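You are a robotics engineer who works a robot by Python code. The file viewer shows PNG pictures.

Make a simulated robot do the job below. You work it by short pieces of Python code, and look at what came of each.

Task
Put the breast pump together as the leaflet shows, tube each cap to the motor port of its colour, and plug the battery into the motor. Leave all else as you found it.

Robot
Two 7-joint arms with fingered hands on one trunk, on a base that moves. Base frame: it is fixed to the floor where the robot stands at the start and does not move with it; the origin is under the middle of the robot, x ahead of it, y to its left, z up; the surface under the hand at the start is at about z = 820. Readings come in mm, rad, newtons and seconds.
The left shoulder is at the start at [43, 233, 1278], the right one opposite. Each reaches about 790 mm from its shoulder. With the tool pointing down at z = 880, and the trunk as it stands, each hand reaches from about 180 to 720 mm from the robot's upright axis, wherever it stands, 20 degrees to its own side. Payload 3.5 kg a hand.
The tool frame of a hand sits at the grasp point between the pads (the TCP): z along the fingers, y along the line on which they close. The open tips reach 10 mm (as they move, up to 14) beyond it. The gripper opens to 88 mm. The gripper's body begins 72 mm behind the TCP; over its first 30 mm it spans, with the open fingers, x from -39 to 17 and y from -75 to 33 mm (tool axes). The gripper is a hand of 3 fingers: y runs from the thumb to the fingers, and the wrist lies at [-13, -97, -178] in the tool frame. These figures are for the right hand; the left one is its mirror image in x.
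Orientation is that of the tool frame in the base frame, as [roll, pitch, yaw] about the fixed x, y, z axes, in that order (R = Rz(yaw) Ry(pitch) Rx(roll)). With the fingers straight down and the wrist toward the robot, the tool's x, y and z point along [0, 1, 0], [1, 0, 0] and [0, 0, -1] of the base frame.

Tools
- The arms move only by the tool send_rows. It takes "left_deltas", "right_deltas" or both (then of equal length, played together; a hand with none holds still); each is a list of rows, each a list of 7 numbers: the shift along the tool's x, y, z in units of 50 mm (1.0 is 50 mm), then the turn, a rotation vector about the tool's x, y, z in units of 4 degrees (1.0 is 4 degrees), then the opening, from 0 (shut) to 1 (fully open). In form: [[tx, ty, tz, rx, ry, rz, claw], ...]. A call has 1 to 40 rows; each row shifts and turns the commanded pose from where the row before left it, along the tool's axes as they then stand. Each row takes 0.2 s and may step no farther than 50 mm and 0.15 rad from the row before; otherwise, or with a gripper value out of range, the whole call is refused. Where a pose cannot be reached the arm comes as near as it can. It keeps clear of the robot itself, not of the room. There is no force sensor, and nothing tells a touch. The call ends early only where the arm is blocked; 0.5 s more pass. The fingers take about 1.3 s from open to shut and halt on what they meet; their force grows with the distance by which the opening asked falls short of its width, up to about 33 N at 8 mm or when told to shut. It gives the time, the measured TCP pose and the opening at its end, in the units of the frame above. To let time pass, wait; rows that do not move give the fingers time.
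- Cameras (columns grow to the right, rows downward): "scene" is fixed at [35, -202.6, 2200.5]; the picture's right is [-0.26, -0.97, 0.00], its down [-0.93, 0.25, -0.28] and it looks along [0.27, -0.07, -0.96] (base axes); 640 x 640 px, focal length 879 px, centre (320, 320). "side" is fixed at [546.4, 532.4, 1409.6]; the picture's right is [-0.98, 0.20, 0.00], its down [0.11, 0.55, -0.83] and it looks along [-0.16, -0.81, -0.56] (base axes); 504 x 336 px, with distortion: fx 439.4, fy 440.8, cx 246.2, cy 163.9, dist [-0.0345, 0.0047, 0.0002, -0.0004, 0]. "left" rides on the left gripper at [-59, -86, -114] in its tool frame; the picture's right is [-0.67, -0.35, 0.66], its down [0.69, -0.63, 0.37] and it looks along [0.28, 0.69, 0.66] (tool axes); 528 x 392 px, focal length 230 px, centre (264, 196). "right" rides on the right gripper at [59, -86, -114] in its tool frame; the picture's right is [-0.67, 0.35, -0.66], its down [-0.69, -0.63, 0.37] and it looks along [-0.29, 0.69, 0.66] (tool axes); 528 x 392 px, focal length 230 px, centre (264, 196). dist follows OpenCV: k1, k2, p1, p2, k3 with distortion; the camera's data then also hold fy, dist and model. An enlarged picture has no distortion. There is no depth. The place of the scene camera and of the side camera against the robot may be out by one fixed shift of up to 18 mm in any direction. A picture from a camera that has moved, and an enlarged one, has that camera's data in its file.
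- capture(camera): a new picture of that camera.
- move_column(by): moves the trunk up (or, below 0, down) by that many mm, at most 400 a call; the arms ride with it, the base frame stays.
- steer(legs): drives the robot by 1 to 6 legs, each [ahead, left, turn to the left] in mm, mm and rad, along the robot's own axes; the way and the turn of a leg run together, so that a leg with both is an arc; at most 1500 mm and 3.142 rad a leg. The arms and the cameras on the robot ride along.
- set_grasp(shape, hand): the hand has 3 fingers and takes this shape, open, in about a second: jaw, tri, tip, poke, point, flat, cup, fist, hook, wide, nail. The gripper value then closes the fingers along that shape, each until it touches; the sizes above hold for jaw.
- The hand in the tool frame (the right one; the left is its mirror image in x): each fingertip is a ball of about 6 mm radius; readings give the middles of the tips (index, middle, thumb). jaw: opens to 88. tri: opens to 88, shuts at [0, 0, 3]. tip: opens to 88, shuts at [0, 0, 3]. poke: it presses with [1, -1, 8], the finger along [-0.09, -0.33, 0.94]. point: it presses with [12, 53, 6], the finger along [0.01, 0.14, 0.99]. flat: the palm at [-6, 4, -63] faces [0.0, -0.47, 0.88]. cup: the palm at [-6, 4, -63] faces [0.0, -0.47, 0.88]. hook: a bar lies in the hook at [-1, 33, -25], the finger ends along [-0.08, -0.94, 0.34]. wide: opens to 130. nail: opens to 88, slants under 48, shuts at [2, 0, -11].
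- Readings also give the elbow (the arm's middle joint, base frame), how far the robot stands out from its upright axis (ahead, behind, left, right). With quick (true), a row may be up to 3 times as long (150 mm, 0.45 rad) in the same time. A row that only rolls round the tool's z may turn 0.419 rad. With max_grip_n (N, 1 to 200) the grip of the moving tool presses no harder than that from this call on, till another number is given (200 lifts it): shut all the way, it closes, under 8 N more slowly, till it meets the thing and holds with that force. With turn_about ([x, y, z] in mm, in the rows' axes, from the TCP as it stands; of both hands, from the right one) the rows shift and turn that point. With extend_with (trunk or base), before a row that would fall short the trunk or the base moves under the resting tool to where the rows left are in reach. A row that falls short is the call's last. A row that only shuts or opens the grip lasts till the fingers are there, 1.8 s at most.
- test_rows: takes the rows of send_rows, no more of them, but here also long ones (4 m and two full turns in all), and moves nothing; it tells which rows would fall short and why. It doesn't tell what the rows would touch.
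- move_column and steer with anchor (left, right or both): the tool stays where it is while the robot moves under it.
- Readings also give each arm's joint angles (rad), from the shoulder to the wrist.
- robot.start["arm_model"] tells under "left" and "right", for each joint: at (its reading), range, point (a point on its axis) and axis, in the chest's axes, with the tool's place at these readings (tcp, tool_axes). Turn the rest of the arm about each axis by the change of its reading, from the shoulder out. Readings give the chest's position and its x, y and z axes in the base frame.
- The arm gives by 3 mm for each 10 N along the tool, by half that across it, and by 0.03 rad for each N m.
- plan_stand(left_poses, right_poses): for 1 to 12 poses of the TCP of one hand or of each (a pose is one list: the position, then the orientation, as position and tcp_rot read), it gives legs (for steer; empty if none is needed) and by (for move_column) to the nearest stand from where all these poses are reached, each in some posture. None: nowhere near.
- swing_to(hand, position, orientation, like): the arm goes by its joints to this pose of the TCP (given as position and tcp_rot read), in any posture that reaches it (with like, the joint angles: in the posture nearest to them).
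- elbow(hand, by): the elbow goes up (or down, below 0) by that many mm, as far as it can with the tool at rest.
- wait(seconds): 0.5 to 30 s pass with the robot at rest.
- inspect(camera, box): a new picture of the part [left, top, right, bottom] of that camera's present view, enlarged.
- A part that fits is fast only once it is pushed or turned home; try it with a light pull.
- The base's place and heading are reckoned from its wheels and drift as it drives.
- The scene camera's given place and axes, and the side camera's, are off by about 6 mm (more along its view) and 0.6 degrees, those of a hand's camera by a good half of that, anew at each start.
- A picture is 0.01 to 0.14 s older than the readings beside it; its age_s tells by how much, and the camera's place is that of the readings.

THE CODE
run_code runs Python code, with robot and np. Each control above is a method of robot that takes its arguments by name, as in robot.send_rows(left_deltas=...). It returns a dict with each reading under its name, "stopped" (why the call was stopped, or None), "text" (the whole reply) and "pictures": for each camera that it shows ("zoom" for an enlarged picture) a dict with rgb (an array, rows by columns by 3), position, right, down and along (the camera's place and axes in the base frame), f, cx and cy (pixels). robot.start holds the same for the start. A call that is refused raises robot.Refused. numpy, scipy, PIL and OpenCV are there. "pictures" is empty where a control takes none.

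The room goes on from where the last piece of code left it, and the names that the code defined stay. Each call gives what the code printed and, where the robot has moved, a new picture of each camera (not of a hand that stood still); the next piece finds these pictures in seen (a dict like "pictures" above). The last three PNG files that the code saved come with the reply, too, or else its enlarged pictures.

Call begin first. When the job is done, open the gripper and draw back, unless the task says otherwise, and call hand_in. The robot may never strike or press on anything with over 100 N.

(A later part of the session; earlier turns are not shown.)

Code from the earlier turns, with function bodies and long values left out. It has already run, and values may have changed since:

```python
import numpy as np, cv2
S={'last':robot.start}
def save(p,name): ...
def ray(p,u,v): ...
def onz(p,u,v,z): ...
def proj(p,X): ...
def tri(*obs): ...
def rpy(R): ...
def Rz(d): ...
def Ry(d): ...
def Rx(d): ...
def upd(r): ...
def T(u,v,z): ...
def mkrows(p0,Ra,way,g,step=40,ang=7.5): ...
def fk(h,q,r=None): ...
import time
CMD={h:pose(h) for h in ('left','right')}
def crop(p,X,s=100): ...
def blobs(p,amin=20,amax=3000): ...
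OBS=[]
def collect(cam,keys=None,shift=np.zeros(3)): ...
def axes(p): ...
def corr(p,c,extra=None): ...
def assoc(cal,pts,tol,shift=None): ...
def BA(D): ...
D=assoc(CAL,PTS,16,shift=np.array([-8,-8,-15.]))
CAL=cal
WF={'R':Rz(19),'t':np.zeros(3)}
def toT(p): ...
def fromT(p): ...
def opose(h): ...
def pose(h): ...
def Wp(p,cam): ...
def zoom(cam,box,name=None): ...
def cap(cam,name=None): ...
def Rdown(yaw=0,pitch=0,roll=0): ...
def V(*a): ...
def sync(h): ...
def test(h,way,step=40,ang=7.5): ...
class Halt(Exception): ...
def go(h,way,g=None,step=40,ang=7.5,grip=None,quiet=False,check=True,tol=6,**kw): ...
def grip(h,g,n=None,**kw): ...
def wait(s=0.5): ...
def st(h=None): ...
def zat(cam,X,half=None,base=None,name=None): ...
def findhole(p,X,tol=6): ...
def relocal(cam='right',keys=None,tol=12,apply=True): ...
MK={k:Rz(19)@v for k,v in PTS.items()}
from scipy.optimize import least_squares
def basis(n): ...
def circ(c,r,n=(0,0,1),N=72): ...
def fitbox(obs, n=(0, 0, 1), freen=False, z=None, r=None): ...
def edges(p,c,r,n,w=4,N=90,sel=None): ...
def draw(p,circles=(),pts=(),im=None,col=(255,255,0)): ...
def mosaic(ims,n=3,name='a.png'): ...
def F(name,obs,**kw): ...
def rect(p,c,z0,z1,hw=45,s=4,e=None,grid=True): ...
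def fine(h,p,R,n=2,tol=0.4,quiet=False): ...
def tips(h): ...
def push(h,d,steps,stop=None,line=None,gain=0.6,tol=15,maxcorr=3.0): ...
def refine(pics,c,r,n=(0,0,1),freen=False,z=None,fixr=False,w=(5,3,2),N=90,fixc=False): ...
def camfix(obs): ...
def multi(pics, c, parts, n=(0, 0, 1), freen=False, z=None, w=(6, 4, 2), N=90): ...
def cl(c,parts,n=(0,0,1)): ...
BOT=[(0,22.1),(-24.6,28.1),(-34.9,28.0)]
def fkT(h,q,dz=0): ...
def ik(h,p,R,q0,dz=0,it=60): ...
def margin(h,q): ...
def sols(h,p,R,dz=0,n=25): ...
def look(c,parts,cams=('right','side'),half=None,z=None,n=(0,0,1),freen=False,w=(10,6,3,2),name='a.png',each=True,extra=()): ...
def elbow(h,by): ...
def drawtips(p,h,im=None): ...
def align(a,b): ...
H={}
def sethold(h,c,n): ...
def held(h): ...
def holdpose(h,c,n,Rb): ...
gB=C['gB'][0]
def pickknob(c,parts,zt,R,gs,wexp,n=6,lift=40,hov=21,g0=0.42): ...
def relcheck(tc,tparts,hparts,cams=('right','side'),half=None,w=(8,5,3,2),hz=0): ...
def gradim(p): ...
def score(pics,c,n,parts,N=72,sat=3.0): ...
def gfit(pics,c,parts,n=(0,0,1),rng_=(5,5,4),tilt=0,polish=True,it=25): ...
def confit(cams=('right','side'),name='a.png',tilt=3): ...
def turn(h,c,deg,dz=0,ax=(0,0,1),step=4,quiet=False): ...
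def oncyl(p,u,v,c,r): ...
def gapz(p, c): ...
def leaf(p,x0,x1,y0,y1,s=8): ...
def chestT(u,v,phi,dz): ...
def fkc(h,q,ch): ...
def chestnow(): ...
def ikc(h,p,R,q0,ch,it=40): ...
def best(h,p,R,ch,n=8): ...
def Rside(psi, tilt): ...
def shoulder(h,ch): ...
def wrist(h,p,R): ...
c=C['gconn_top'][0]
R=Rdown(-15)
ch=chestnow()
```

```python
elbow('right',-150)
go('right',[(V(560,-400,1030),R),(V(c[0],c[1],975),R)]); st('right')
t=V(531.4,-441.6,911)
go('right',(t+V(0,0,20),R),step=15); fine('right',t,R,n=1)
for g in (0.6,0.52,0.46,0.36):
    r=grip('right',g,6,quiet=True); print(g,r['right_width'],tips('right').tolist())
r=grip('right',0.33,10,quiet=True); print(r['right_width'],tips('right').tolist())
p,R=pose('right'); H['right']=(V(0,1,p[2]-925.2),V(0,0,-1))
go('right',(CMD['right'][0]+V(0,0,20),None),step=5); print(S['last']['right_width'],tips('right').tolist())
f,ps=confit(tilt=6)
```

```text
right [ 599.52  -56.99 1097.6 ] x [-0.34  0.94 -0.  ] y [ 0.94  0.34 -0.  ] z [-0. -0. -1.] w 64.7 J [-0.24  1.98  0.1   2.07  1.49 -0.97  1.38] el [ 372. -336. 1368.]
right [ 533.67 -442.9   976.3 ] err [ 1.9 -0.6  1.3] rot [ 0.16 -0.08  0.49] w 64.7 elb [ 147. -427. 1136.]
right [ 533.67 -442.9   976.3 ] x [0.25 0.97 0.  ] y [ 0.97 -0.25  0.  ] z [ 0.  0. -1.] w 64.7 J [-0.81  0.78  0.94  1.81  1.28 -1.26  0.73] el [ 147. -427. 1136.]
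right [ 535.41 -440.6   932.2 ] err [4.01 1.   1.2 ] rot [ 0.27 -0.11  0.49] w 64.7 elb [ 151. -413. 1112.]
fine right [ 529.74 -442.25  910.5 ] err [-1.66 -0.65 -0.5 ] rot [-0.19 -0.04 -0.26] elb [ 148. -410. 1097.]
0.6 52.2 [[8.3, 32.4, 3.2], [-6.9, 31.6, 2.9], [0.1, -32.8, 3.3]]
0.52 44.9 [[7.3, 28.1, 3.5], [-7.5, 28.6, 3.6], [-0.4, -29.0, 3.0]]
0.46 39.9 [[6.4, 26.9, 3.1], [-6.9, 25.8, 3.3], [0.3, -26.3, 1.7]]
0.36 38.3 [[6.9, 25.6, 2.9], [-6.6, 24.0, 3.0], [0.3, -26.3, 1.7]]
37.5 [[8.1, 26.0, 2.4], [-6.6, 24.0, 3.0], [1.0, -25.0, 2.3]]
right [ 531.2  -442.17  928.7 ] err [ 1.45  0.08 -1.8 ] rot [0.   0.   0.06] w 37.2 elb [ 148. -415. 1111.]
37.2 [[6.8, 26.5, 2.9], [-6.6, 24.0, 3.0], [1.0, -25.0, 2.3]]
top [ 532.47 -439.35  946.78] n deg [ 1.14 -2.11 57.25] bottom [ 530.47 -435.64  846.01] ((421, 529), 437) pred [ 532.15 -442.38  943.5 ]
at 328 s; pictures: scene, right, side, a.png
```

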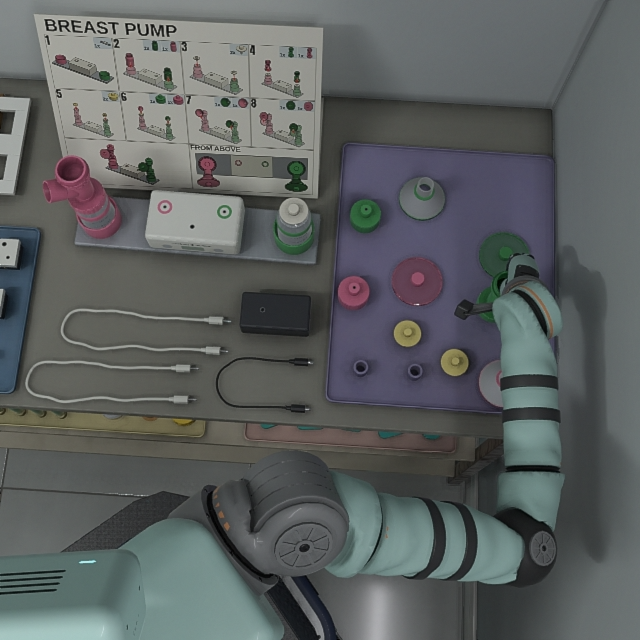

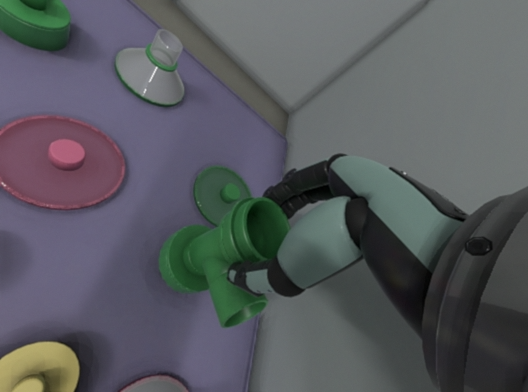

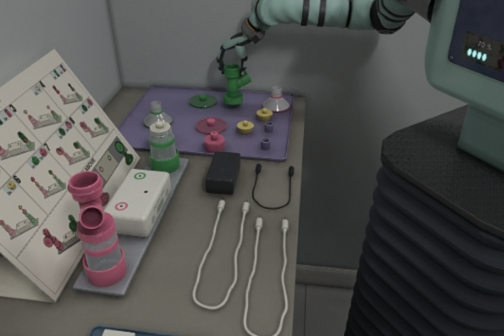

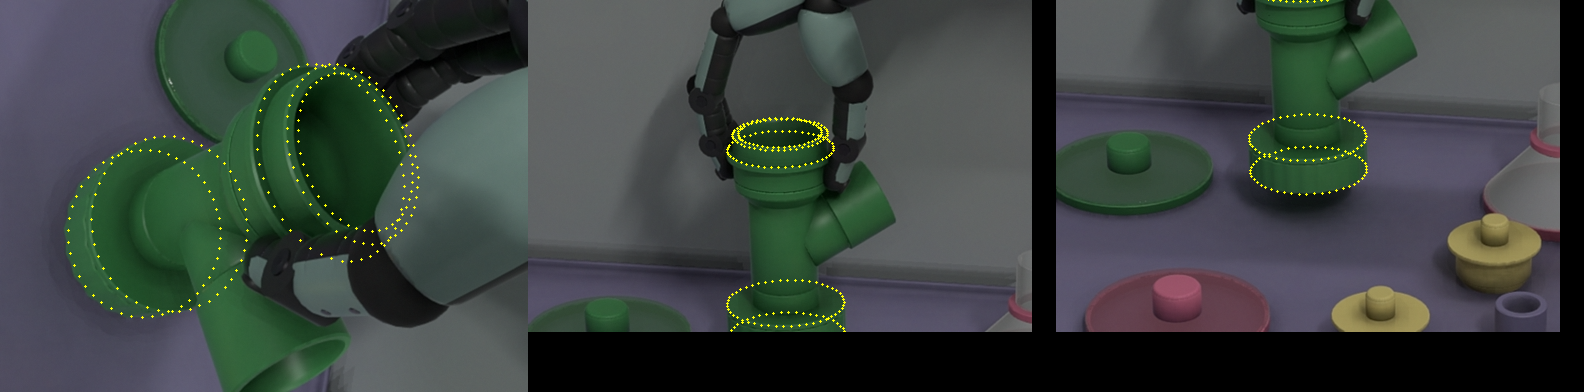

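```python
H['right']=(H['right'][0]+V(0,0,-1.5),pose('right')[1].T@f[1])
R=Rdown(10); tg=V(636.8,-111.5,0)
go('right',[(V(540,-420,1000),None,20),(V(580,-300,1075),Rdown(0),25),(V(tg[0],tg[1],1075),R,30)])
fine('right',*holdpose('right',tg+V(0,0,1050),(0,0,1),R),n=1)
f,ps=confit()
b=cap('right'); a=zat('right',V(636,-111,900),50,b); print(gfit([a],gB,BOT[1:],rng_=(4,4,0)), gfit([ps[2]],gB,BOT[1:],rng_=(3,3,0)))
```

```text
right [ 637.32 -109.7  1078.1 ] err [0.52 1.8  3.1 ] rot [ 0.13 -0.07 -0.05] w 36.8 elb [ 372. -368. 1294.]
fine right [ 635.09 -113.65 1032.  ] err [-1.31 -1.52 -1.69] rot [-0.02  0.22 -0.25] elb [ 376. -372. 1263.]
top [ 637.52 -110.5  1048.24] n deg [ 0.91 -1.39 57.28] bottom [ 635.92 -108.06  947.44] ((428, 564), 423) pred [ 635.56 -113.02 1048.31]
(array([ 637.21, -110.6 ,  930.95]), array([0., 0., 1.]), ((42, 56), 60)) (array([ 636.46, -111.46,  930.95]), array([0., 0., 1.]), ((59, 85), 85))
at 333 s; pictures: scene, right, side, a.png
```

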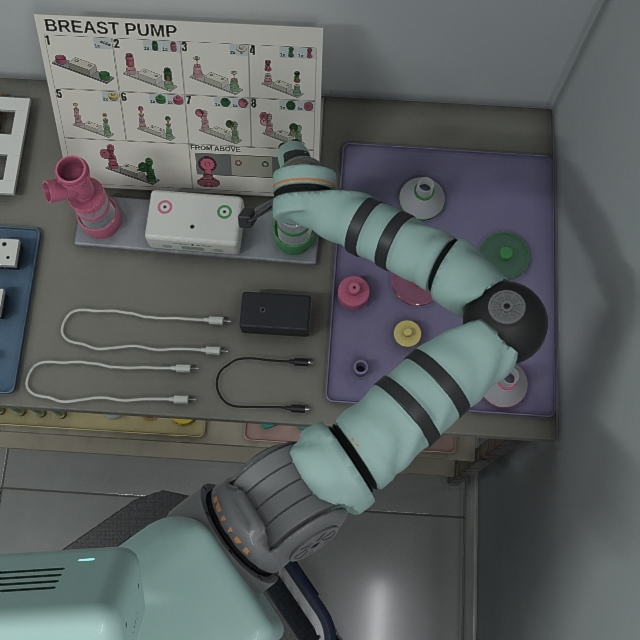

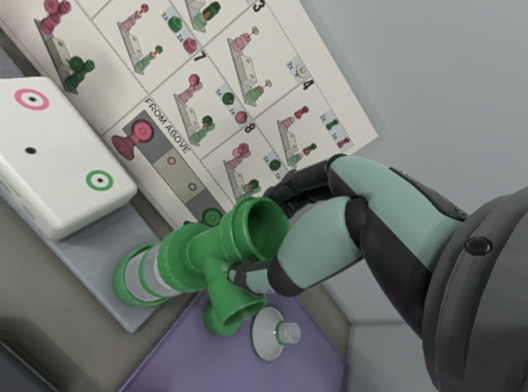

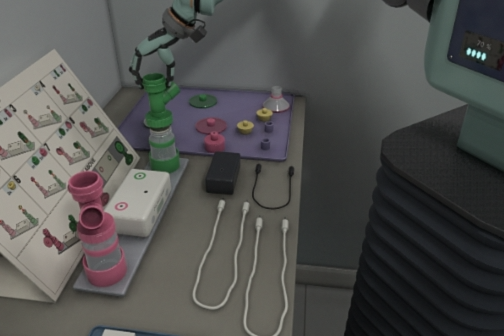

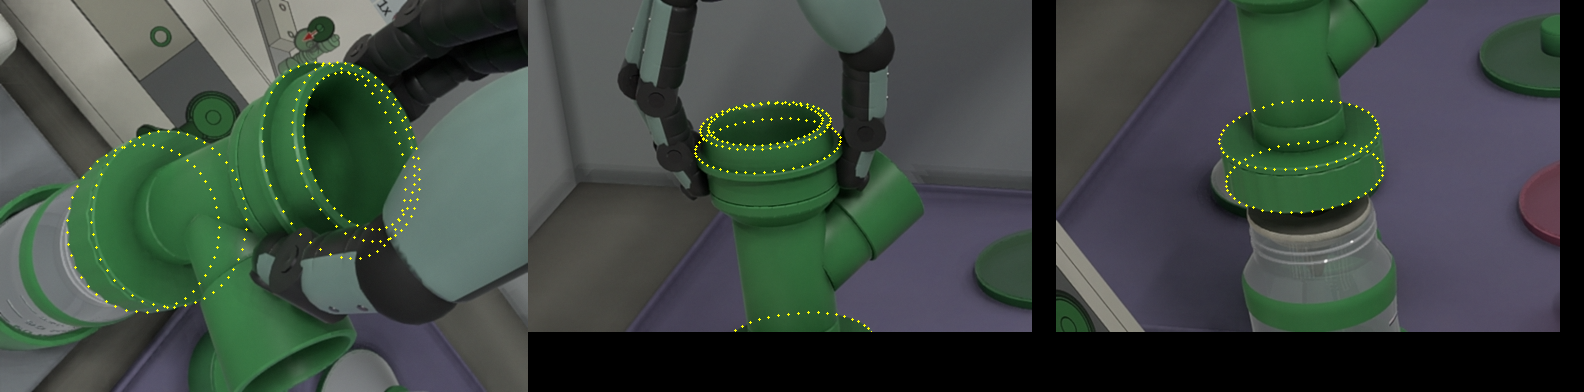

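```python
sethold('right',f[0],f[1]); tg=V(637.0,-111.0,0)
sync('right'); go('right',holdpose('right',tg+V(0,0,1041),(0,0,1),R),check=False)
f,ps=confit(tilt=2)
```

```text
in hand [  2.15   3.36 -16.24] [-0.06  0.04 -1.  ]
right [ 634.66 -114.85 1025.1 ] err [-0.18 -0.31  0.3 ] rot [-0.12 -0.16  0.37] w 36.8 elb [ 372. -367. 1262.]
top [ 636.86 -111.01 1041.1 ] n deg [-0.29  0.12 57.3 ] bottom [ 637.37 -111.23  940.25] ((403, 561), 424) pred [ 636.75 -111.26 1041.3 ]
at 334 s; pictures: scene, right, side, a.png
```

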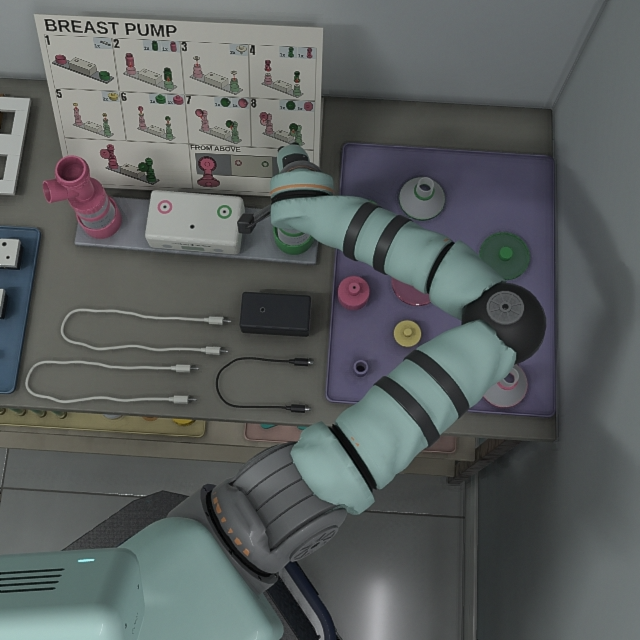

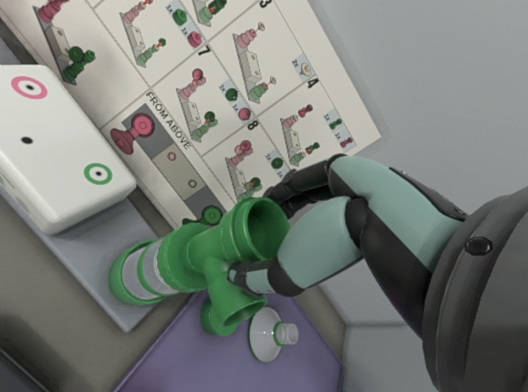

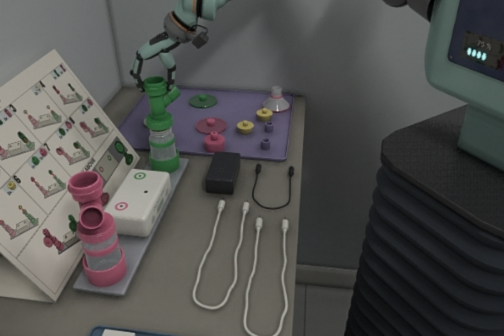

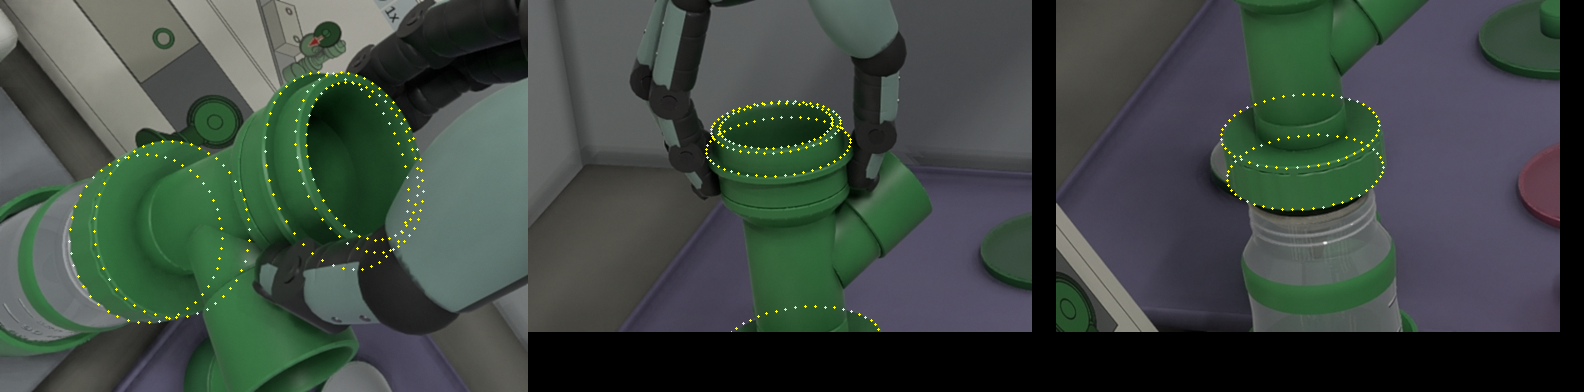

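```python
L=pose('right')[0]+V(-0.4,0,0)
push('right',(0,0,-1),[5,4,3,3,2,2,2],stop=3.0,line=L,gain=0.3)
f,ps=confit(tilt=2,name='b.png')
ax=CMD['right'][0]+CMD['right'][1]@H['right'][0]
bs=cap('side'); a=zat('side',V(636,-111,905),28,bs)
turn('right',ax,-50,dz=-0.4)
d=zat('side',V(636,-111,905),28,bs); print(gapz(a,gB),gapz(d,gB)); mosaic([a,d])
```

```text
meas [ 633.84 -114.61 1018.  ] lag -1.8 side [-0.43  0.24  0.  ] rot [-0.12 -0.16  0.37] w 36.8 tipz [2.7 3.  2.3]
meas [ 635.01 -114.63 1013.9 ] lag -1.9 side [0.74 0.23 0.  ] rot [-0.12 -0.16  0.37] w 36.8 tipz [3.  2.9 2.4]
meas [ 634.82 -115.01 1011.9 ] lag -0.9 side [ 0.56 -0.16  0.  ] rot [-0.12 -0.16  0.37] w 37.7 tipz [2.5 2.9 2.3]
meas [ 632.97 -113.64 1009.7 ] lag -0.1 side [-1.29  1.21  0.  ] rot [-0.12 -0.16  0.37] w 37.6 tipz [3.3 2.9 2.3]
meas [ 634.34 -114.23 1009.  ] lag 1.2 side [0.08 0.63 0.  ] rot [-0.03 -0.32  0.38] w 37.6 tipz [3.1 2.2 1.7]
meas [ 634.34 -113.91 1008.5 ] lag 2.7 side [0.07 0.94 0.  ] rot [ 0.14 -0.29  0.32] w 37.1 tipz [3.1 3.9 1.7]
meas [ 635.26 -114.75 1008.6 ] lag 4.8 side [1.  0.1 0. ] rot [ 0.14 -0.29  0.32] w 37.1 tipz [3.1 3.9 1.7]
top [ 635.48 -109.74 1026.1 ] n deg [-0.1  -0.16 57.3 ] bottom [ 635.65 -109.46  925.25] ((377, 488), 388) pred [ 637.32 -111.23 1024.82]
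right [ 632.3  -112.61 1006.9 ] err [-0.56 -0.05  3.5 ] rot [ 0.19 -0.63  0.54] w 37.1 elb [ 422. -306. 1193.]
(array([ 636.71, -111.3 ,  930.5 ]), np.float64(1024.800000000002)) (array([ 637.71, -110.94,  930.5 ]), np.float64(1025.300000000002))
at 341 s; pictures: scene, right, side, b.png, a.png
```

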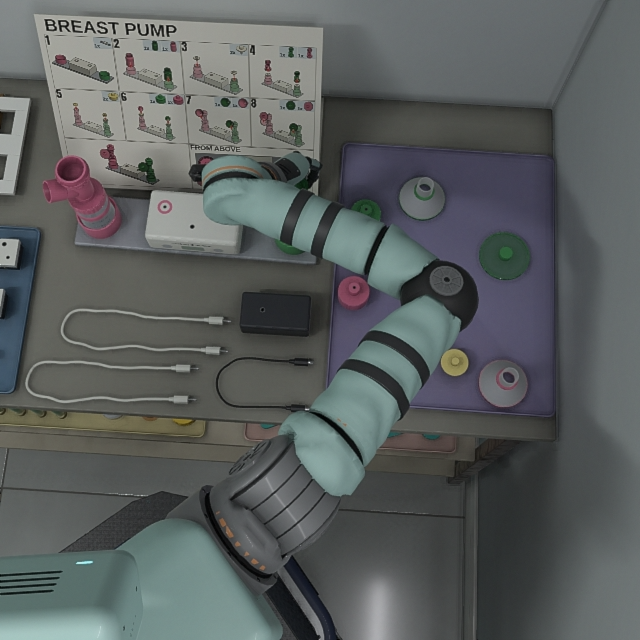

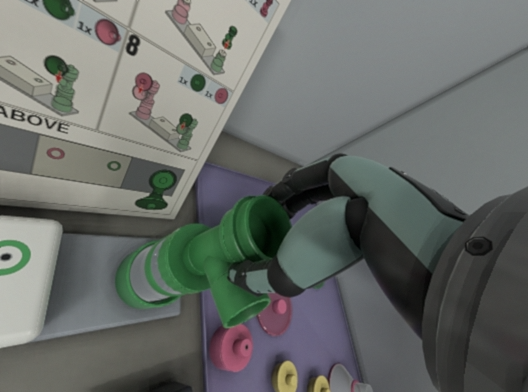

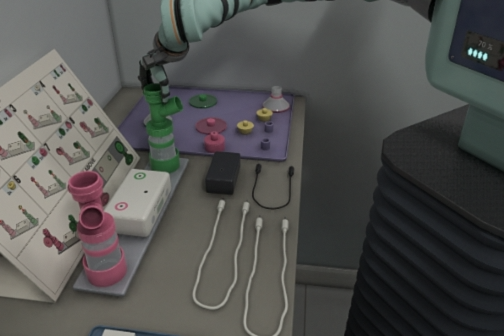

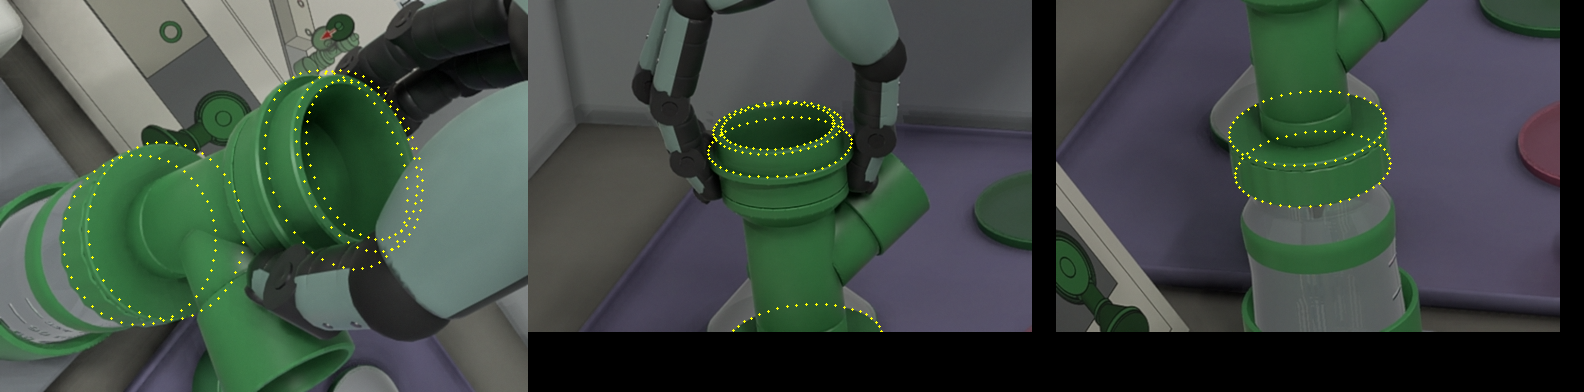

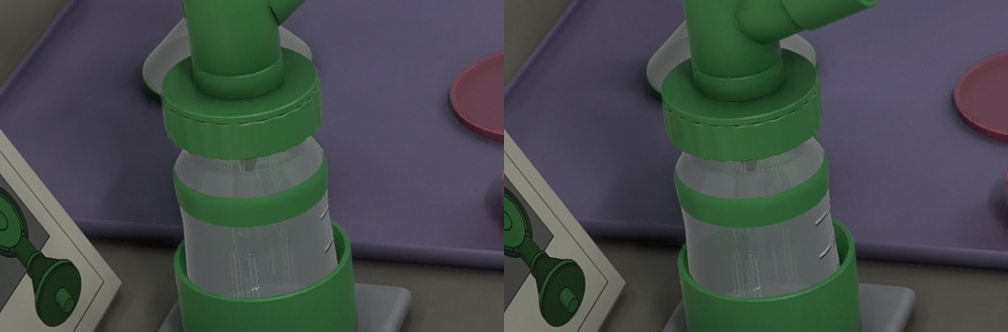

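```python
push('right',(0,0,1),[3.5])
grip('right',0.5,quiet=True); grip('right',0.68,quiet=True)
go('right',(CMD['right'][0]+V(0,0,60),None),step=15)
go('right',(V(540,-20,1130),Rdown(20)))
def baseT():
    x,y,a=S['last']['robot x, y, heading']; return toT([x,y,0]),np.degrees(a)+np.degrees(np.arctan2(WF['R'][1,0],WF['R'][0,0]))
def steerto(u,v,phi,first='move'):
    p,a=baseT(); legs=[]
    if first=='move':
        d=Rz(a).T@(V(u,v,0)-p); legs=[[float(d[0]),float(d[1]),0],[0,0,float(np.radians(phi-a))]]
    else:
        d=Rz(phi).T@(V(u,v,0)-p); legs=[[0,0,float(np.radians(phi-a))],[float(d[0]),float(d[1]),0]]
    legs=[l for l in legs if abs(l[0])+abs(l[1])>2 or abs(l[2])>0.01]
    r=upd(robot.steer(legs=legs)); sync('left'); sync('right'); print('base',baseT(),r['stands out']); st()
def column(by):
    r=upd(robot.move_column(by=by)); sync('left'); sync('right'); print('chest',chestnow()[0],r['trunk travel left (down, up)']); st()
steerto(15,140,12)
```

```text
meas [ 632.83 -112.63 1007.7 ] lag -0.8 side [-0.02 -0.08  0.  ] rot [ 0.13 -0.43  0.53] w 36.8 tipz [3.  3.9 2. ]
right [ 633.37 -112.34 1066.5 ] err [ 0.51  0.22 -0.4 ] rot [0.13 0.02 0.4 ] w 59.4 elb [ 427. -310. 1232.]
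right [ 540.16  -20.24 1128.8 ] err [ 0.16 -0.24 -1.2 ] rot [-0.39 -0.42  0.21] w 59.4 elb [ 406. -330. 1210.]
base (array([ 14.64, 133.54,   0.  ]), np.float64(11.890765672835668)) [446.0, 251.0, 605.0, 606.0]
left [ 291.92  507.52 1047.9 ] x [0.1  0.99 0.01] y [ 0.99 -0.1  -0.  ] z [-0.    0.01 -1.  ] w 87.6 J [ 0.27  1.87 -0.49  2.45  1.24 -0.78  1.08] el [ -29.  665. 1340.]
right [ 477.46 -152.66 1127.9 ] x [ 0.12  0.99 -0.01] y [ 0.99 -0.12  0.  ] z [ 0.   -0.01 -1.  ] w 59.4 J [ 0.25  1.38  0.1   2.3   1.68 -1.97  1.68] el [ 218. -371. 1212.]
at 349 s; pictures: scene, right, left, side
```

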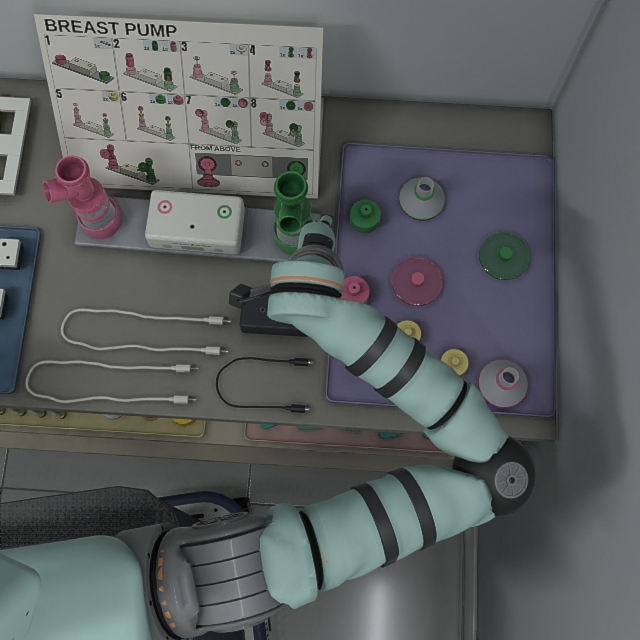

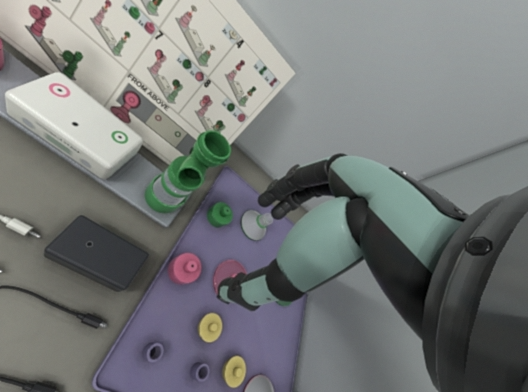

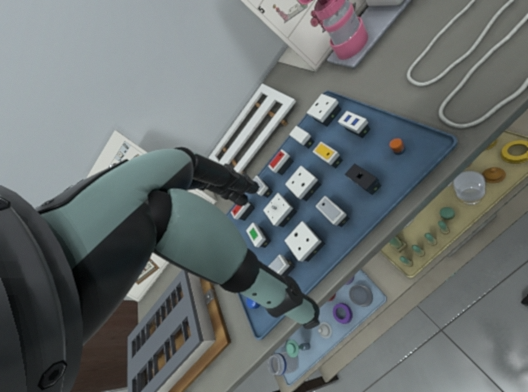

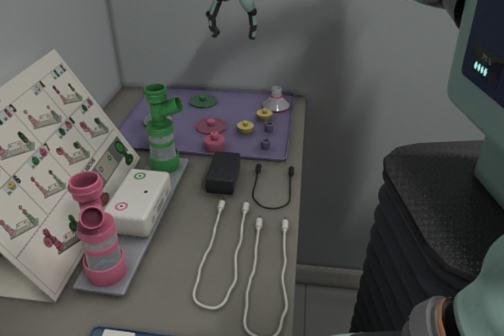

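```python
column(-70); wait(0.5)
relocal(tol=14)
OB2=[]
def collect2(cam,tol=9):
    wait(0.5); b=cap(cam); got=[]
    for k in MK:
        p=zat(cam,MK[k],base=b)
        uv=findhole(p,MK[k],tol) if p else None
        if uv is not None:
            raw={kk:v for kk,v in p['raw'].items() if kk!='rgb'}
            OB2.append(dict(cam=cam,k=k,raw=raw,uv=uv,pid=S['last']['clock'],WF=(WF['R'].copy(),WF['t'].copy()),base=BASEID)); got.append((k,(onz(p,*uv,MK[k][2])-MK[k])[:2].round(1).tolist()))
    print(cam,got)
BASEID=2
collect2('right')
for w in [(V(500,-40,1000),Rdown(40)),(V(500,-100,980),Rdown(0,20)),(V(470,-200,1000),Rdown(60)),(V(520,-10,1060),Rdown(-25))]:
    go('right',w); collect2('right')
save(cap('side'),'a.png')
```

```text
chest [  21.52  134.14 1186.1 ] [-262.0, 192.0]
left [291.56 506.44 980.  ] x [0.1  0.99 0.01] y [ 0.99 -0.1  -0.  ] z [-0.    0.01 -1.  ] w 87.6 J [ 0.23  2.06 -0.47  2.51  1.1  -0.61  1.21] el [ -15.  652. 1315.]
right [ 479.14 -155.05 1058.8 ] x [ 0.12  0.99 -0.01] y [ 0.99 -0.12  0.  ] z [ 0.   -0.01 -1.  ] w 59.4 J [-0.11  1.74  0.34  2.34  1.63 -1.52  1.65] el [ 196. -376. 1238.]
pp [-0.51  2.71  0.  ]
gp [-0.14  2.9   0.  ]
bj [0.36 2.52 0.  ]
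pc [0.83 2.6  0.  ]
mj [-0.28  2.79  0.  ]
gc [0.64 3.14 0.  ]
fix deg -0.2072277764719523 t [ 0.06 -0.58  0.  ] res [0.25 0.07 0.22 0.14 0.05 0.15]
right [('pp', [-0.5, -0.6]), ('gp', [-0.5, -0.2]), ('bj', [0.1, 0.1]), ('pc', [-0.0, 0.2]), ('mj', [-0.4, -0.3]), ('gc', [-0.5, 0.3])]
right [ 498.03  -38.4  1000.  ] err [-1.97  1.6   0.  ] rot [ 0.21 -0.25 -0.  ] w 59.4 elb [ 274. -273. 1358.]
right [('pp', [1.8, -0.3]), ('bj', [0.6, -0.6]), ('mj', [1.5, -0.5]), ('gc', [0.5, -1.3])]
right [498.15 -99.69 979.3 ] err [-1.85  0.31 -0.7 ] rot [ 0.    0.08 -0.17] w 59.4 elb [ 267. -308. 1310.]
right [('pp', [2.0, -1.3]), ('gp', [1.7, -1.7]), ('bj', [0.5, -1.2]), ('pc', [0.1, -2.1]), ('mj', [1.6, -1.3]), ('gc', [0.8, -2.9])]
right [ 468.51 -198.69  999.3 ] err [-1.49  1.31 -0.7 ] rot [0.11 0.   0.05] w 59.4 elb [ 168. -384. 1246.]
right [('pp', [3.9, 0.9]), ('bj', [1.6, 0.1]), ('mj', [3.2, 0.6]), ('gc', [1.1, -1.6])]
right [ 518.68   -7.1  1059.2 ] err [-1.32  2.9  -0.8 ] rot [-0.16 -0.21  0.2 ] w 59.4 elb [ 318. -224. 1346.]
right [('pp', [1.8, -2.3]), ('gp', [1.6, -2.6]), ('bj', [1.0, -2.5]), ('mj', [1.6, -2.3])]
at 364 s; pictures: scene, right, left, side, a.png
```

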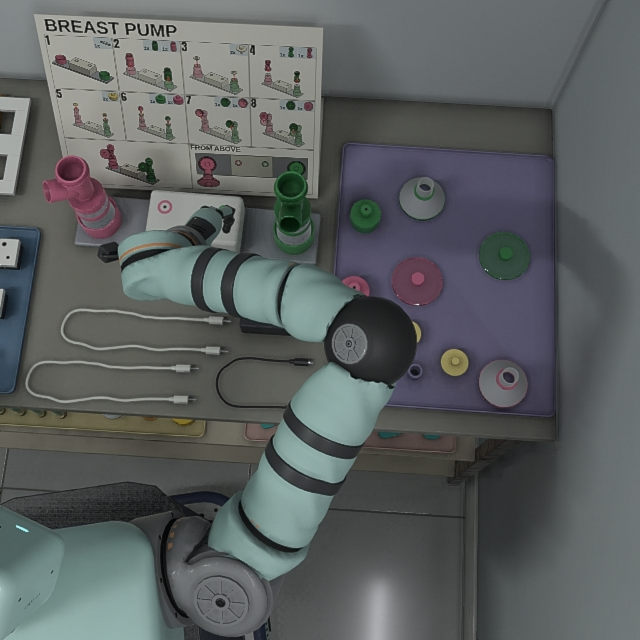

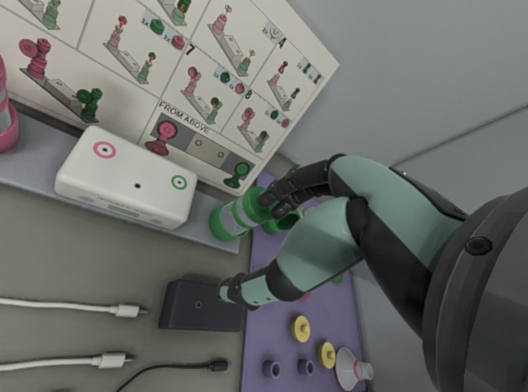

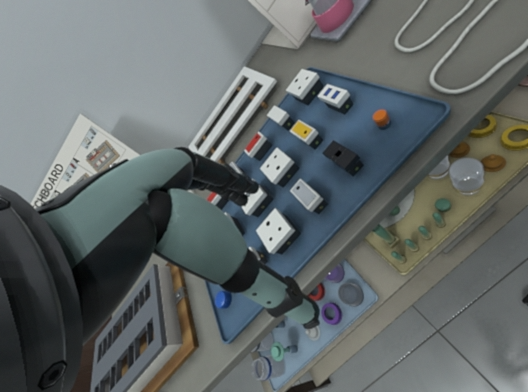

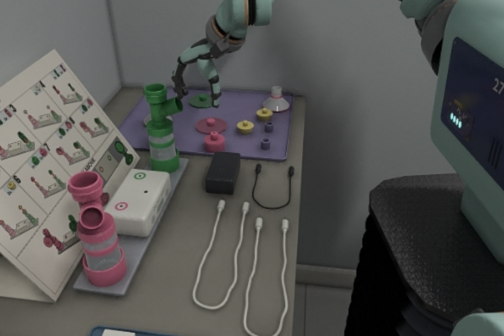

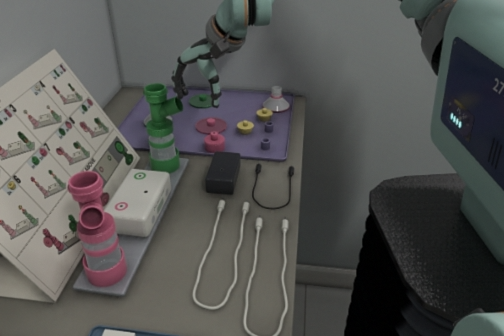

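```python
go('right',(V(500,-300,1080),Rdown(0))); collect2('right')
go('left',(V(380,400,1040),Rdown(-10)))
for w in [(V(470,200,1020),Rdown(-10)),(V(470,100,990),Rdown(-45)),(V(480,60,1040),Rdown(15)),(V(470,120,980),Rdown(-20,25)),(V(480,80,980),Rside(-45,45)),(V(500,200,950),Rside(-50,28))]:
    try:
        go('left',w); collect2('left')
    except Halt as e: print('skip',e)
st('left')
```

```text
right [ 499.12 -297.93 1080.1 ] err [-0.88  2.07  0.1 ] rot [ 0.4  -0.03  0.18] w 59.4 elb [ 130. -394. 1222.]
right [('gp', [1.8, -1.3]), ('pc', [0.9, -0.9]), ('gc', [0.7, -1.5])]
left [ 379.    400.11 1039.5 ] err [-1.    0.11 -0.5 ] rot [ 0.15 -0.12 -0.19] w 87.8 elb [ 126.  662. 1163.]
left [ 470.33  203.2  1019.1 ] err [ 0.33  3.2  -0.9 ] rot [ 0.34 -0.03 -0.08] w 87.8 elb [ 300.  499. 1137.]
left [('pp', [4.5, -2.4]), ('gp', [5.1, -3.2]), ('bj', [4.0, -4.2]), ('mj', [4.6, -2.8])]
left [468.3   99.84 990.2 ] err [-1.7  -0.16  0.2 ] rot [-0.11 -0.02 -0.26] w 87.8 elb [ 308.  440. 1095.]
left [('bj', [4.3, -3.0]), ('pc', [5.0, -3.9]), ('mj', [4.1, -2.3]), ('gc', [5.7, -3.7])]
left [ 480.33   60.51 1040.1 ] err [0.33 0.51 0.1 ] rot [ 0.33 -0.36 -0.15] w 87.8 elb [ 330.  330. 1187.]
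left [('pp', [2.2, 2.6]), ('gp', [2.5, 2.3]), ('bj', [2.4, 1.6]), ('mj', [2.3, 2.3])]
left [471.46 121.12 979.  ] err [ 1.46  1.12 -1.  ] rot [-0.12 -0.16  0.07] w 87.8 elb [ 303.  478. 1114.]
left [('pp', [5.0, -1.4]), ('gp', [5.6, -2.6]), ('bj', [3.7, -3.8]), ('mj', [5.0, -2.1])]
left [479.98  82.17 979.  ] err [-0.02  2.17 -1.  ] rot [ 0.08 -0.13 -0.16] w 87.8 elb [241. 362. 974.]
left [('pp', [1.6, 2.6]), ('gp', [1.8, 2.1]), ('bj', [1.2, 1.4]), ('mj', [1.6, 2.4])]
left [499.87 202.78 951.1 ] err [-0.13  2.78  1.1 ] rot [ 0.   -0.26  0.1 ] w 87.8 elb [173. 505. 957.]
left [('pp', [0.7, 1.3]), ('gp', [1.5, 1.1]), ('mj', [1.2, 1.1])]
left [499.65 203.12 951.1 ] x [-0.3   0.36 -0.88] y [0.76 0.64 0.  ] z [ 0.57 -0.68 -0.47] w 87.8 J [ 0.64  0.46 -0.92  2.04  0.17 -1.35  2.62] el [173. 505. 957.]
at 382 s; pictures: scene, right, left, side, 1030_zoom.png, 1031_zoom.png, 1032_zoom.png
```

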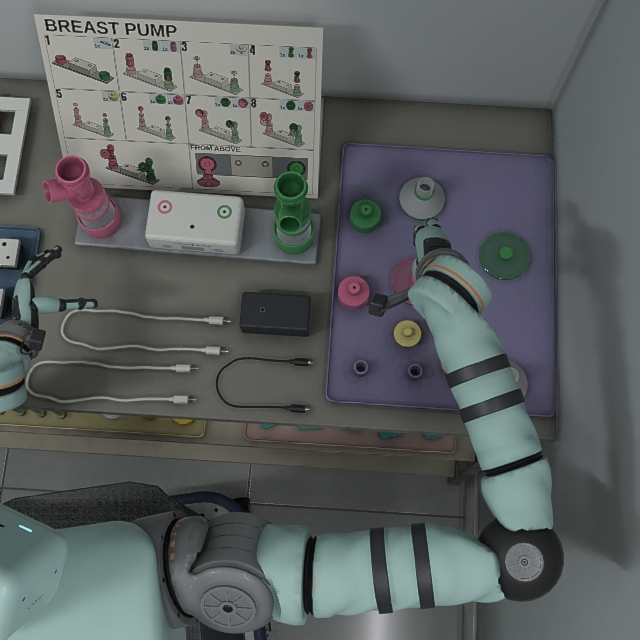

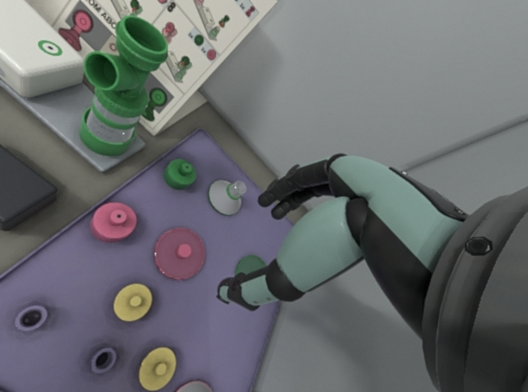

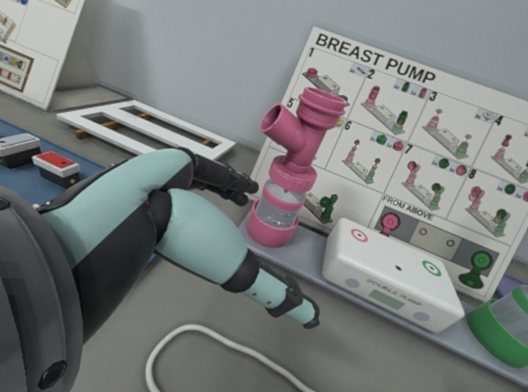

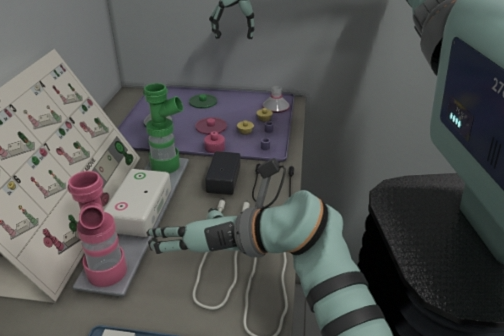

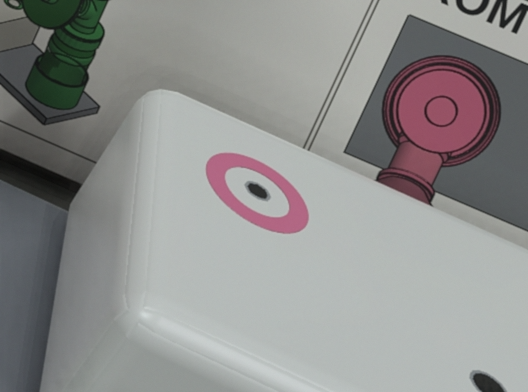

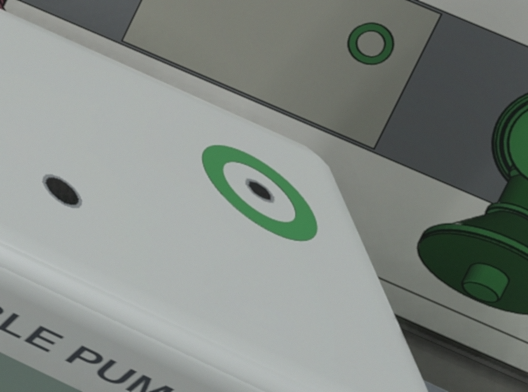

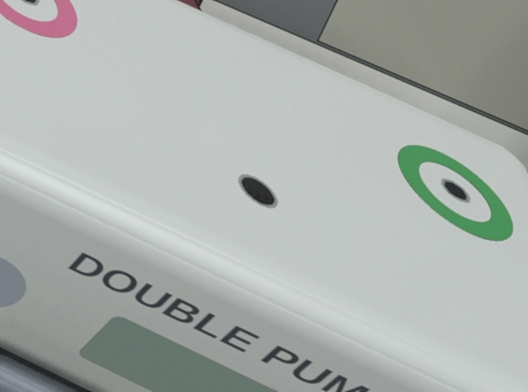

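```python
collect2('scene'); collect2('side')
ALL=[dict(cam=OBS[i]['cam'],k=OBS[i]['k'],raw={kk:v for kk,v in OBS[i]['p'].items() if kk!='rgb'},uv=uv,pid=tuple(np.round(OBS[i]['p']['position'],0)),WF=(Rz(19),np.zeros(3)),base=0) for i,uv in D]
def BA2(obs,bases):
    keys=list(MK); cams=list(CAL); pid={}
    for o in obs:
        if o['cam'] in('left','right'): pid.setdefault((o['cam'],o['pid']),len(pid))
    nb=len(bases); nk=len(keys)
    def un(x): return {c:x[6*j:6*j+6] for j,c in enumerate(cams)},{k:x[24+3*j:27+3*j] for j,k in enumerate(keys)},{b:x[24+3*nk+3*j:27+3*nk+3*j] for j,b in enumerate(bases)},x[24+3*nk+3*nb:].reshape(-1,6)
    def res(x,only=False):
        cal,pts,bs_,ex=un(x); out=[]
        for o in obs:
            hand=o['cam'] in('left','right'); e=ex[pid[(o['cam'],o['pid'])]] if hand else None
            q=corr(o['raw'],cal[o['cam']],e); X=pts[o['k']]
            if hand:
                if o['base'] in bs_: b=bs_[o['base']]; X=Rz(b[2]).T@(X-V(b[0],b[1],0))
                X=o['WF'][0].T@(X-o['WF'][1])
            else: X=Rz(19).T@X
            out+=list((proj(q,X)-o['uv'])*np.linalg.norm(X-q['position'])/q['f']/0.12)
        if only: return np.array(out)*0.12
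        for c in cams: out+=list(cal[c][:3]/(14 if c in('scene','side') else 3))+list(cal[c][3:]/(0.008 if c in('scene','side') else 0.005))
        out+=list((ex[:,:3]/0.55).ravel())+list((ex[:,3:]/0.0012).ravel())
        return np.array(out)
    x0=np.concatenate([CAL[c] for c in cams]+[MK[k] for k in keys]+[np.zeros(3*nb+6*len(pid))])
    s=least_squares(res,x0,loss='soft_l1',f_scale=2,x_scale='jac',max_nfev=15)
    return un(s.x)+(res(s.x,True).reshape(-1,2),)
t0=time.time()
cal2,pts2,bs2,ex2,rs2=BA2(ALL+OB2,[2]); print(time.time()-t0)
print(np.round(np.linalg.norm(rs2,axis=1),2))
for c_ in cal2: print(c_,cal2[c_][:3],np.degrees(cal2[c_][3:]))
for k in pts2: print(k,pts2[k],pts2[k]-MK[k])
print(bs2); print(np.c_[ex2[:,:3],np.degrees(ex2[:,3:])])
```

```text
scene [('pp', [-0.0, 0.0]), ('gp', [-0.0, 0.0]), ('bj', [0.1, 0.0]), ('pc', [0.1, -0.2]), ('mj', [-0.0, 0.0]), ('gc', [-0.1, -0.0])]
side [('pp', [-0.1, 0.1]), ('gp', [0.0, -0.0]), ('bj', [-0.1, 0.1]), ('pc', [-0.0, -0.1]), ('mj', [0.1, -0.0])]
8.829927682876587
[0.15 0.1  0.2  0.16 0.05 0.07 0.03 0.14 0.06 0.05 0.13 0.06 0.1  0.09 0.13 0.19 0.13 0.08 0.07 0.26 0.09 0.02 0.09 0.06 0.06 0.07 0.09 0.03 0.18 0.24 0.03
 0.03 0.04 0.02 0.05 0.32 0.12 0.2  0.19 0.1  0.2  0.15 0.09 0.08 0.11 0.19 0.12 0.38 0.18 0.23 0.12 0.48 0.23 0.26 0.55 0.12 0.03 0.19 0.04 0.05 0.21 0.17
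 0.23 0.2  0.35 0.11 0.35 0.22 0.65 0.25 0.13 0.05 0.11 0.01 0.13 0.16 0.07 0.11 0.18 0.07 0.5  0.25 0.19 0.14 0.05 0.03 0.04 0.03 0.22 0.04 0.01 0.09 0.02
 0.16 0.08 0.06]
scene [7.03 8.59 8.1 ] [0.16 0.13 0.41]
side [ 4.22 12.51 -2.02] [-0.16 -0.14 -0.05]
left [ 1.36  0.21 -0.88] [-0.02  0.18  0.16]
right [ 0.67 -1.57 -5.06] [ 0.29  0.03 -0.18]
pp [652.46  99.2  882.04] [ 0.04 -0.08  0.  ]
gp [650.24   2.54 882.17] [ 0.   -0.04  0.01]
bj [495.91 -70.68 861.13] [0.02 0.01 0.16]
pc [ 540.79 -213.1   866.42] [0.02 0.01 0.03]
mj [621.11  51.5  882.1 ] [-0.01 -0.05  0.06]
gc [ 676.34 -225.42  866.51] [-0.06 -0.06 -0.15]
{2: array([-0.08,  0.08,  0.01])}
[[ 0.77  0.14 -0.04  0.02 -0.06  0.05]
 [-0.04 -0.06  0.13 -0.01 -0.   -0.04]
 [-0.09  0.12  0.18  0.04 -0.01 -0.02]
 [ 0.35 -0.02  0.28 -0.   -0.04 -0.  ]
 [-0.06 -0.22 -0.38 -0.05  0.02 -0.02]
 [-0.28 -0.09 -0.48  0.01  0.07 -0.05]
 [-0.08 -0.07  0.52 -0.01 -0.02 -0.02]
 [-0.08  0.19 -0.49  0.02  0.04  0.09]
 [ 0.19  0.62 -0.46  0.05  0.05  0.2 ]
 [-0.39  0.41 -0.48 -0.01  0.07  0.15]
 [-0.17  1.29 -0.35  0.17  0.03  0.02]
 [-0.4   0.41 -0.03  0.05  0.03  0.18]
 [ 0.63  1.68 -0.66  0.16 -0.05  0.07]
 [-0.12  1.07 -0.07  0.03 -0.02  0.  ]
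 [-0.11 -0.05  0.26 -0.01 -0.   -0.04]
 [ 0.81  1.03 -0.28  0.08 -0.04  0.1 ]
 [-0.12  0.15 -0.79  0.04  0.05 -0.  ]
 [-0.18  1.14 -0.13  0.07  0.01  0.  ]]
at 383 s; pictures: scene, side, 1047_zoom.png, 1048_zoom.png, 1049_zoom.png
```

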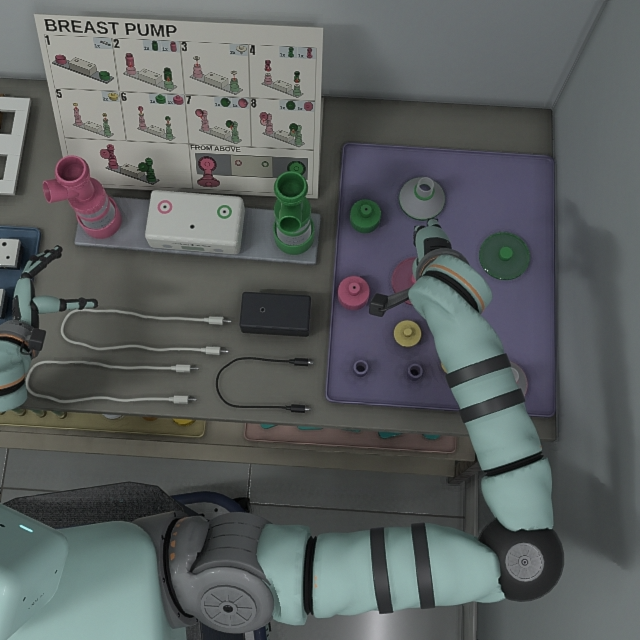

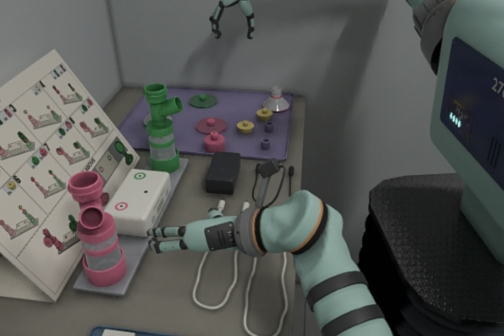

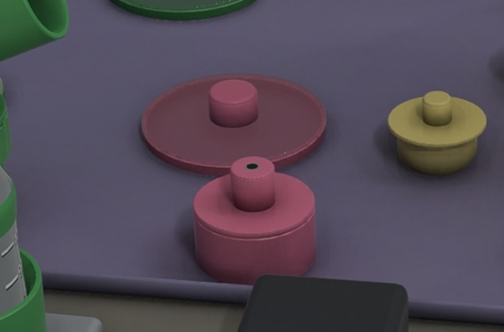

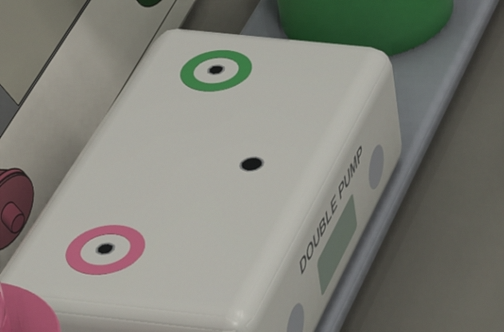

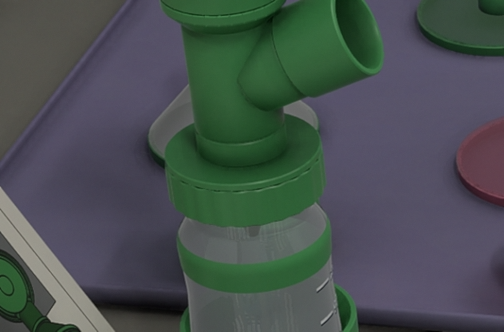

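```python
_ls=least_squares
def least_squares(f,x0,**kw):
    if 'max_nfev' in kw: return _ls(f,x0,x_scale='jac',max_nfev=40)
    return _ls(f,x0,**kw)
cal2,pts2,bs2,ex2,rs2=BA2(ALL+OB2,[2])
least_squares=_ls
print(np.round(np.linalg.norm(rs2,axis=1),2).max(),rs2.std())
for c_ in cal2: print(c_,cal2[c_][:3],np.degrees(cal2[c_][3:]))
for k in pts2: print(k,pts2[k],pts2[k]-MK[k])
print(bs2); print(np.c_[ex2[:,:3],np.degrees(ex2[:,3:])])
save(cap('left'),'a.png')
```

```text
0.1 0.027069722298789227
scene [ 6.54  8.44 12.58] [0.12 0.14 0.28]
side [ 6.63 11.06  1.79] [-0.24 -0.23 -0.19]
left [ 2.39  1.1  -0.41] [-0.03  0.07  0.24]
right [ 0.69 -1.08 -4.35] [ 0.32 -0.18 -0.23]
pp [650.31  98.87 882.14] [-2.12 -0.41  0.1 ]
gp [648.4    2.58 882.18] [-1.84  0.    0.02]
bj [494.84 -70.76 861.15] [-1.04 -0.07  0.19]
pc [ 540.01 -212.71  866.25] [-0.77  0.4  -0.14]
mj [619.23  51.29 882.19] [-1.89 -0.26  0.16]
gc [ 675.12 -224.52  866.3 ] [-1.28  0.83 -0.35]
{2: array([-1.04, -0.92,  0.17])}
[[ 0.8  -0.02 -0.24 -0.02 -0.04  0.04]
 [-0.39  0.03  0.48 -0.04  0.01 -0.04]
 [-0.66  0.17  0.64  0.04 -0.03 -0.04]
 [ 0.51  0.14  0.37 -0.   -0.07  0.05]
 [-0.17 -0.41 -0.05 -0.04  0.03 -0.01]
 [-0.08  0.09 -0.4   0.03  0.04  0.  ]
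 [-0.16 -0.7   0.51 -0.02 -0.07 -0.14]
 [-0.03 -0.   -0.18 -0.01  0.01 -0.04]
 [ 0.19  0.17 -0.11  0.05  0.02  0.05]
 [ 0.14  0.42 -0.29 -0.02  0.01  0.12]
 [-0.4   0.38 -0.72  0.06  0.03 -0.05]
 [-0.04  0.28 -0.02 -0.02  0.02  0.1 ]
 [ 0.45  0.47 -0.35  0.06 -0.05  0.02]
 [-0.62  0.27  0.76  0.01  0.05 -0.01]
 [-0.09 -0.97  0.42 -0.08 -0.02 -0.06]
 [ 0.42  0.08  0.23 -0.01 -0.02  0.02]
 [ 0.13 -0.38 -0.87 -0.02  0.04  0.01]
 [ 0.01 -0.02 -0.12  0.03 -0.   -0.02]]
at 383 s; pictures: a.png
```

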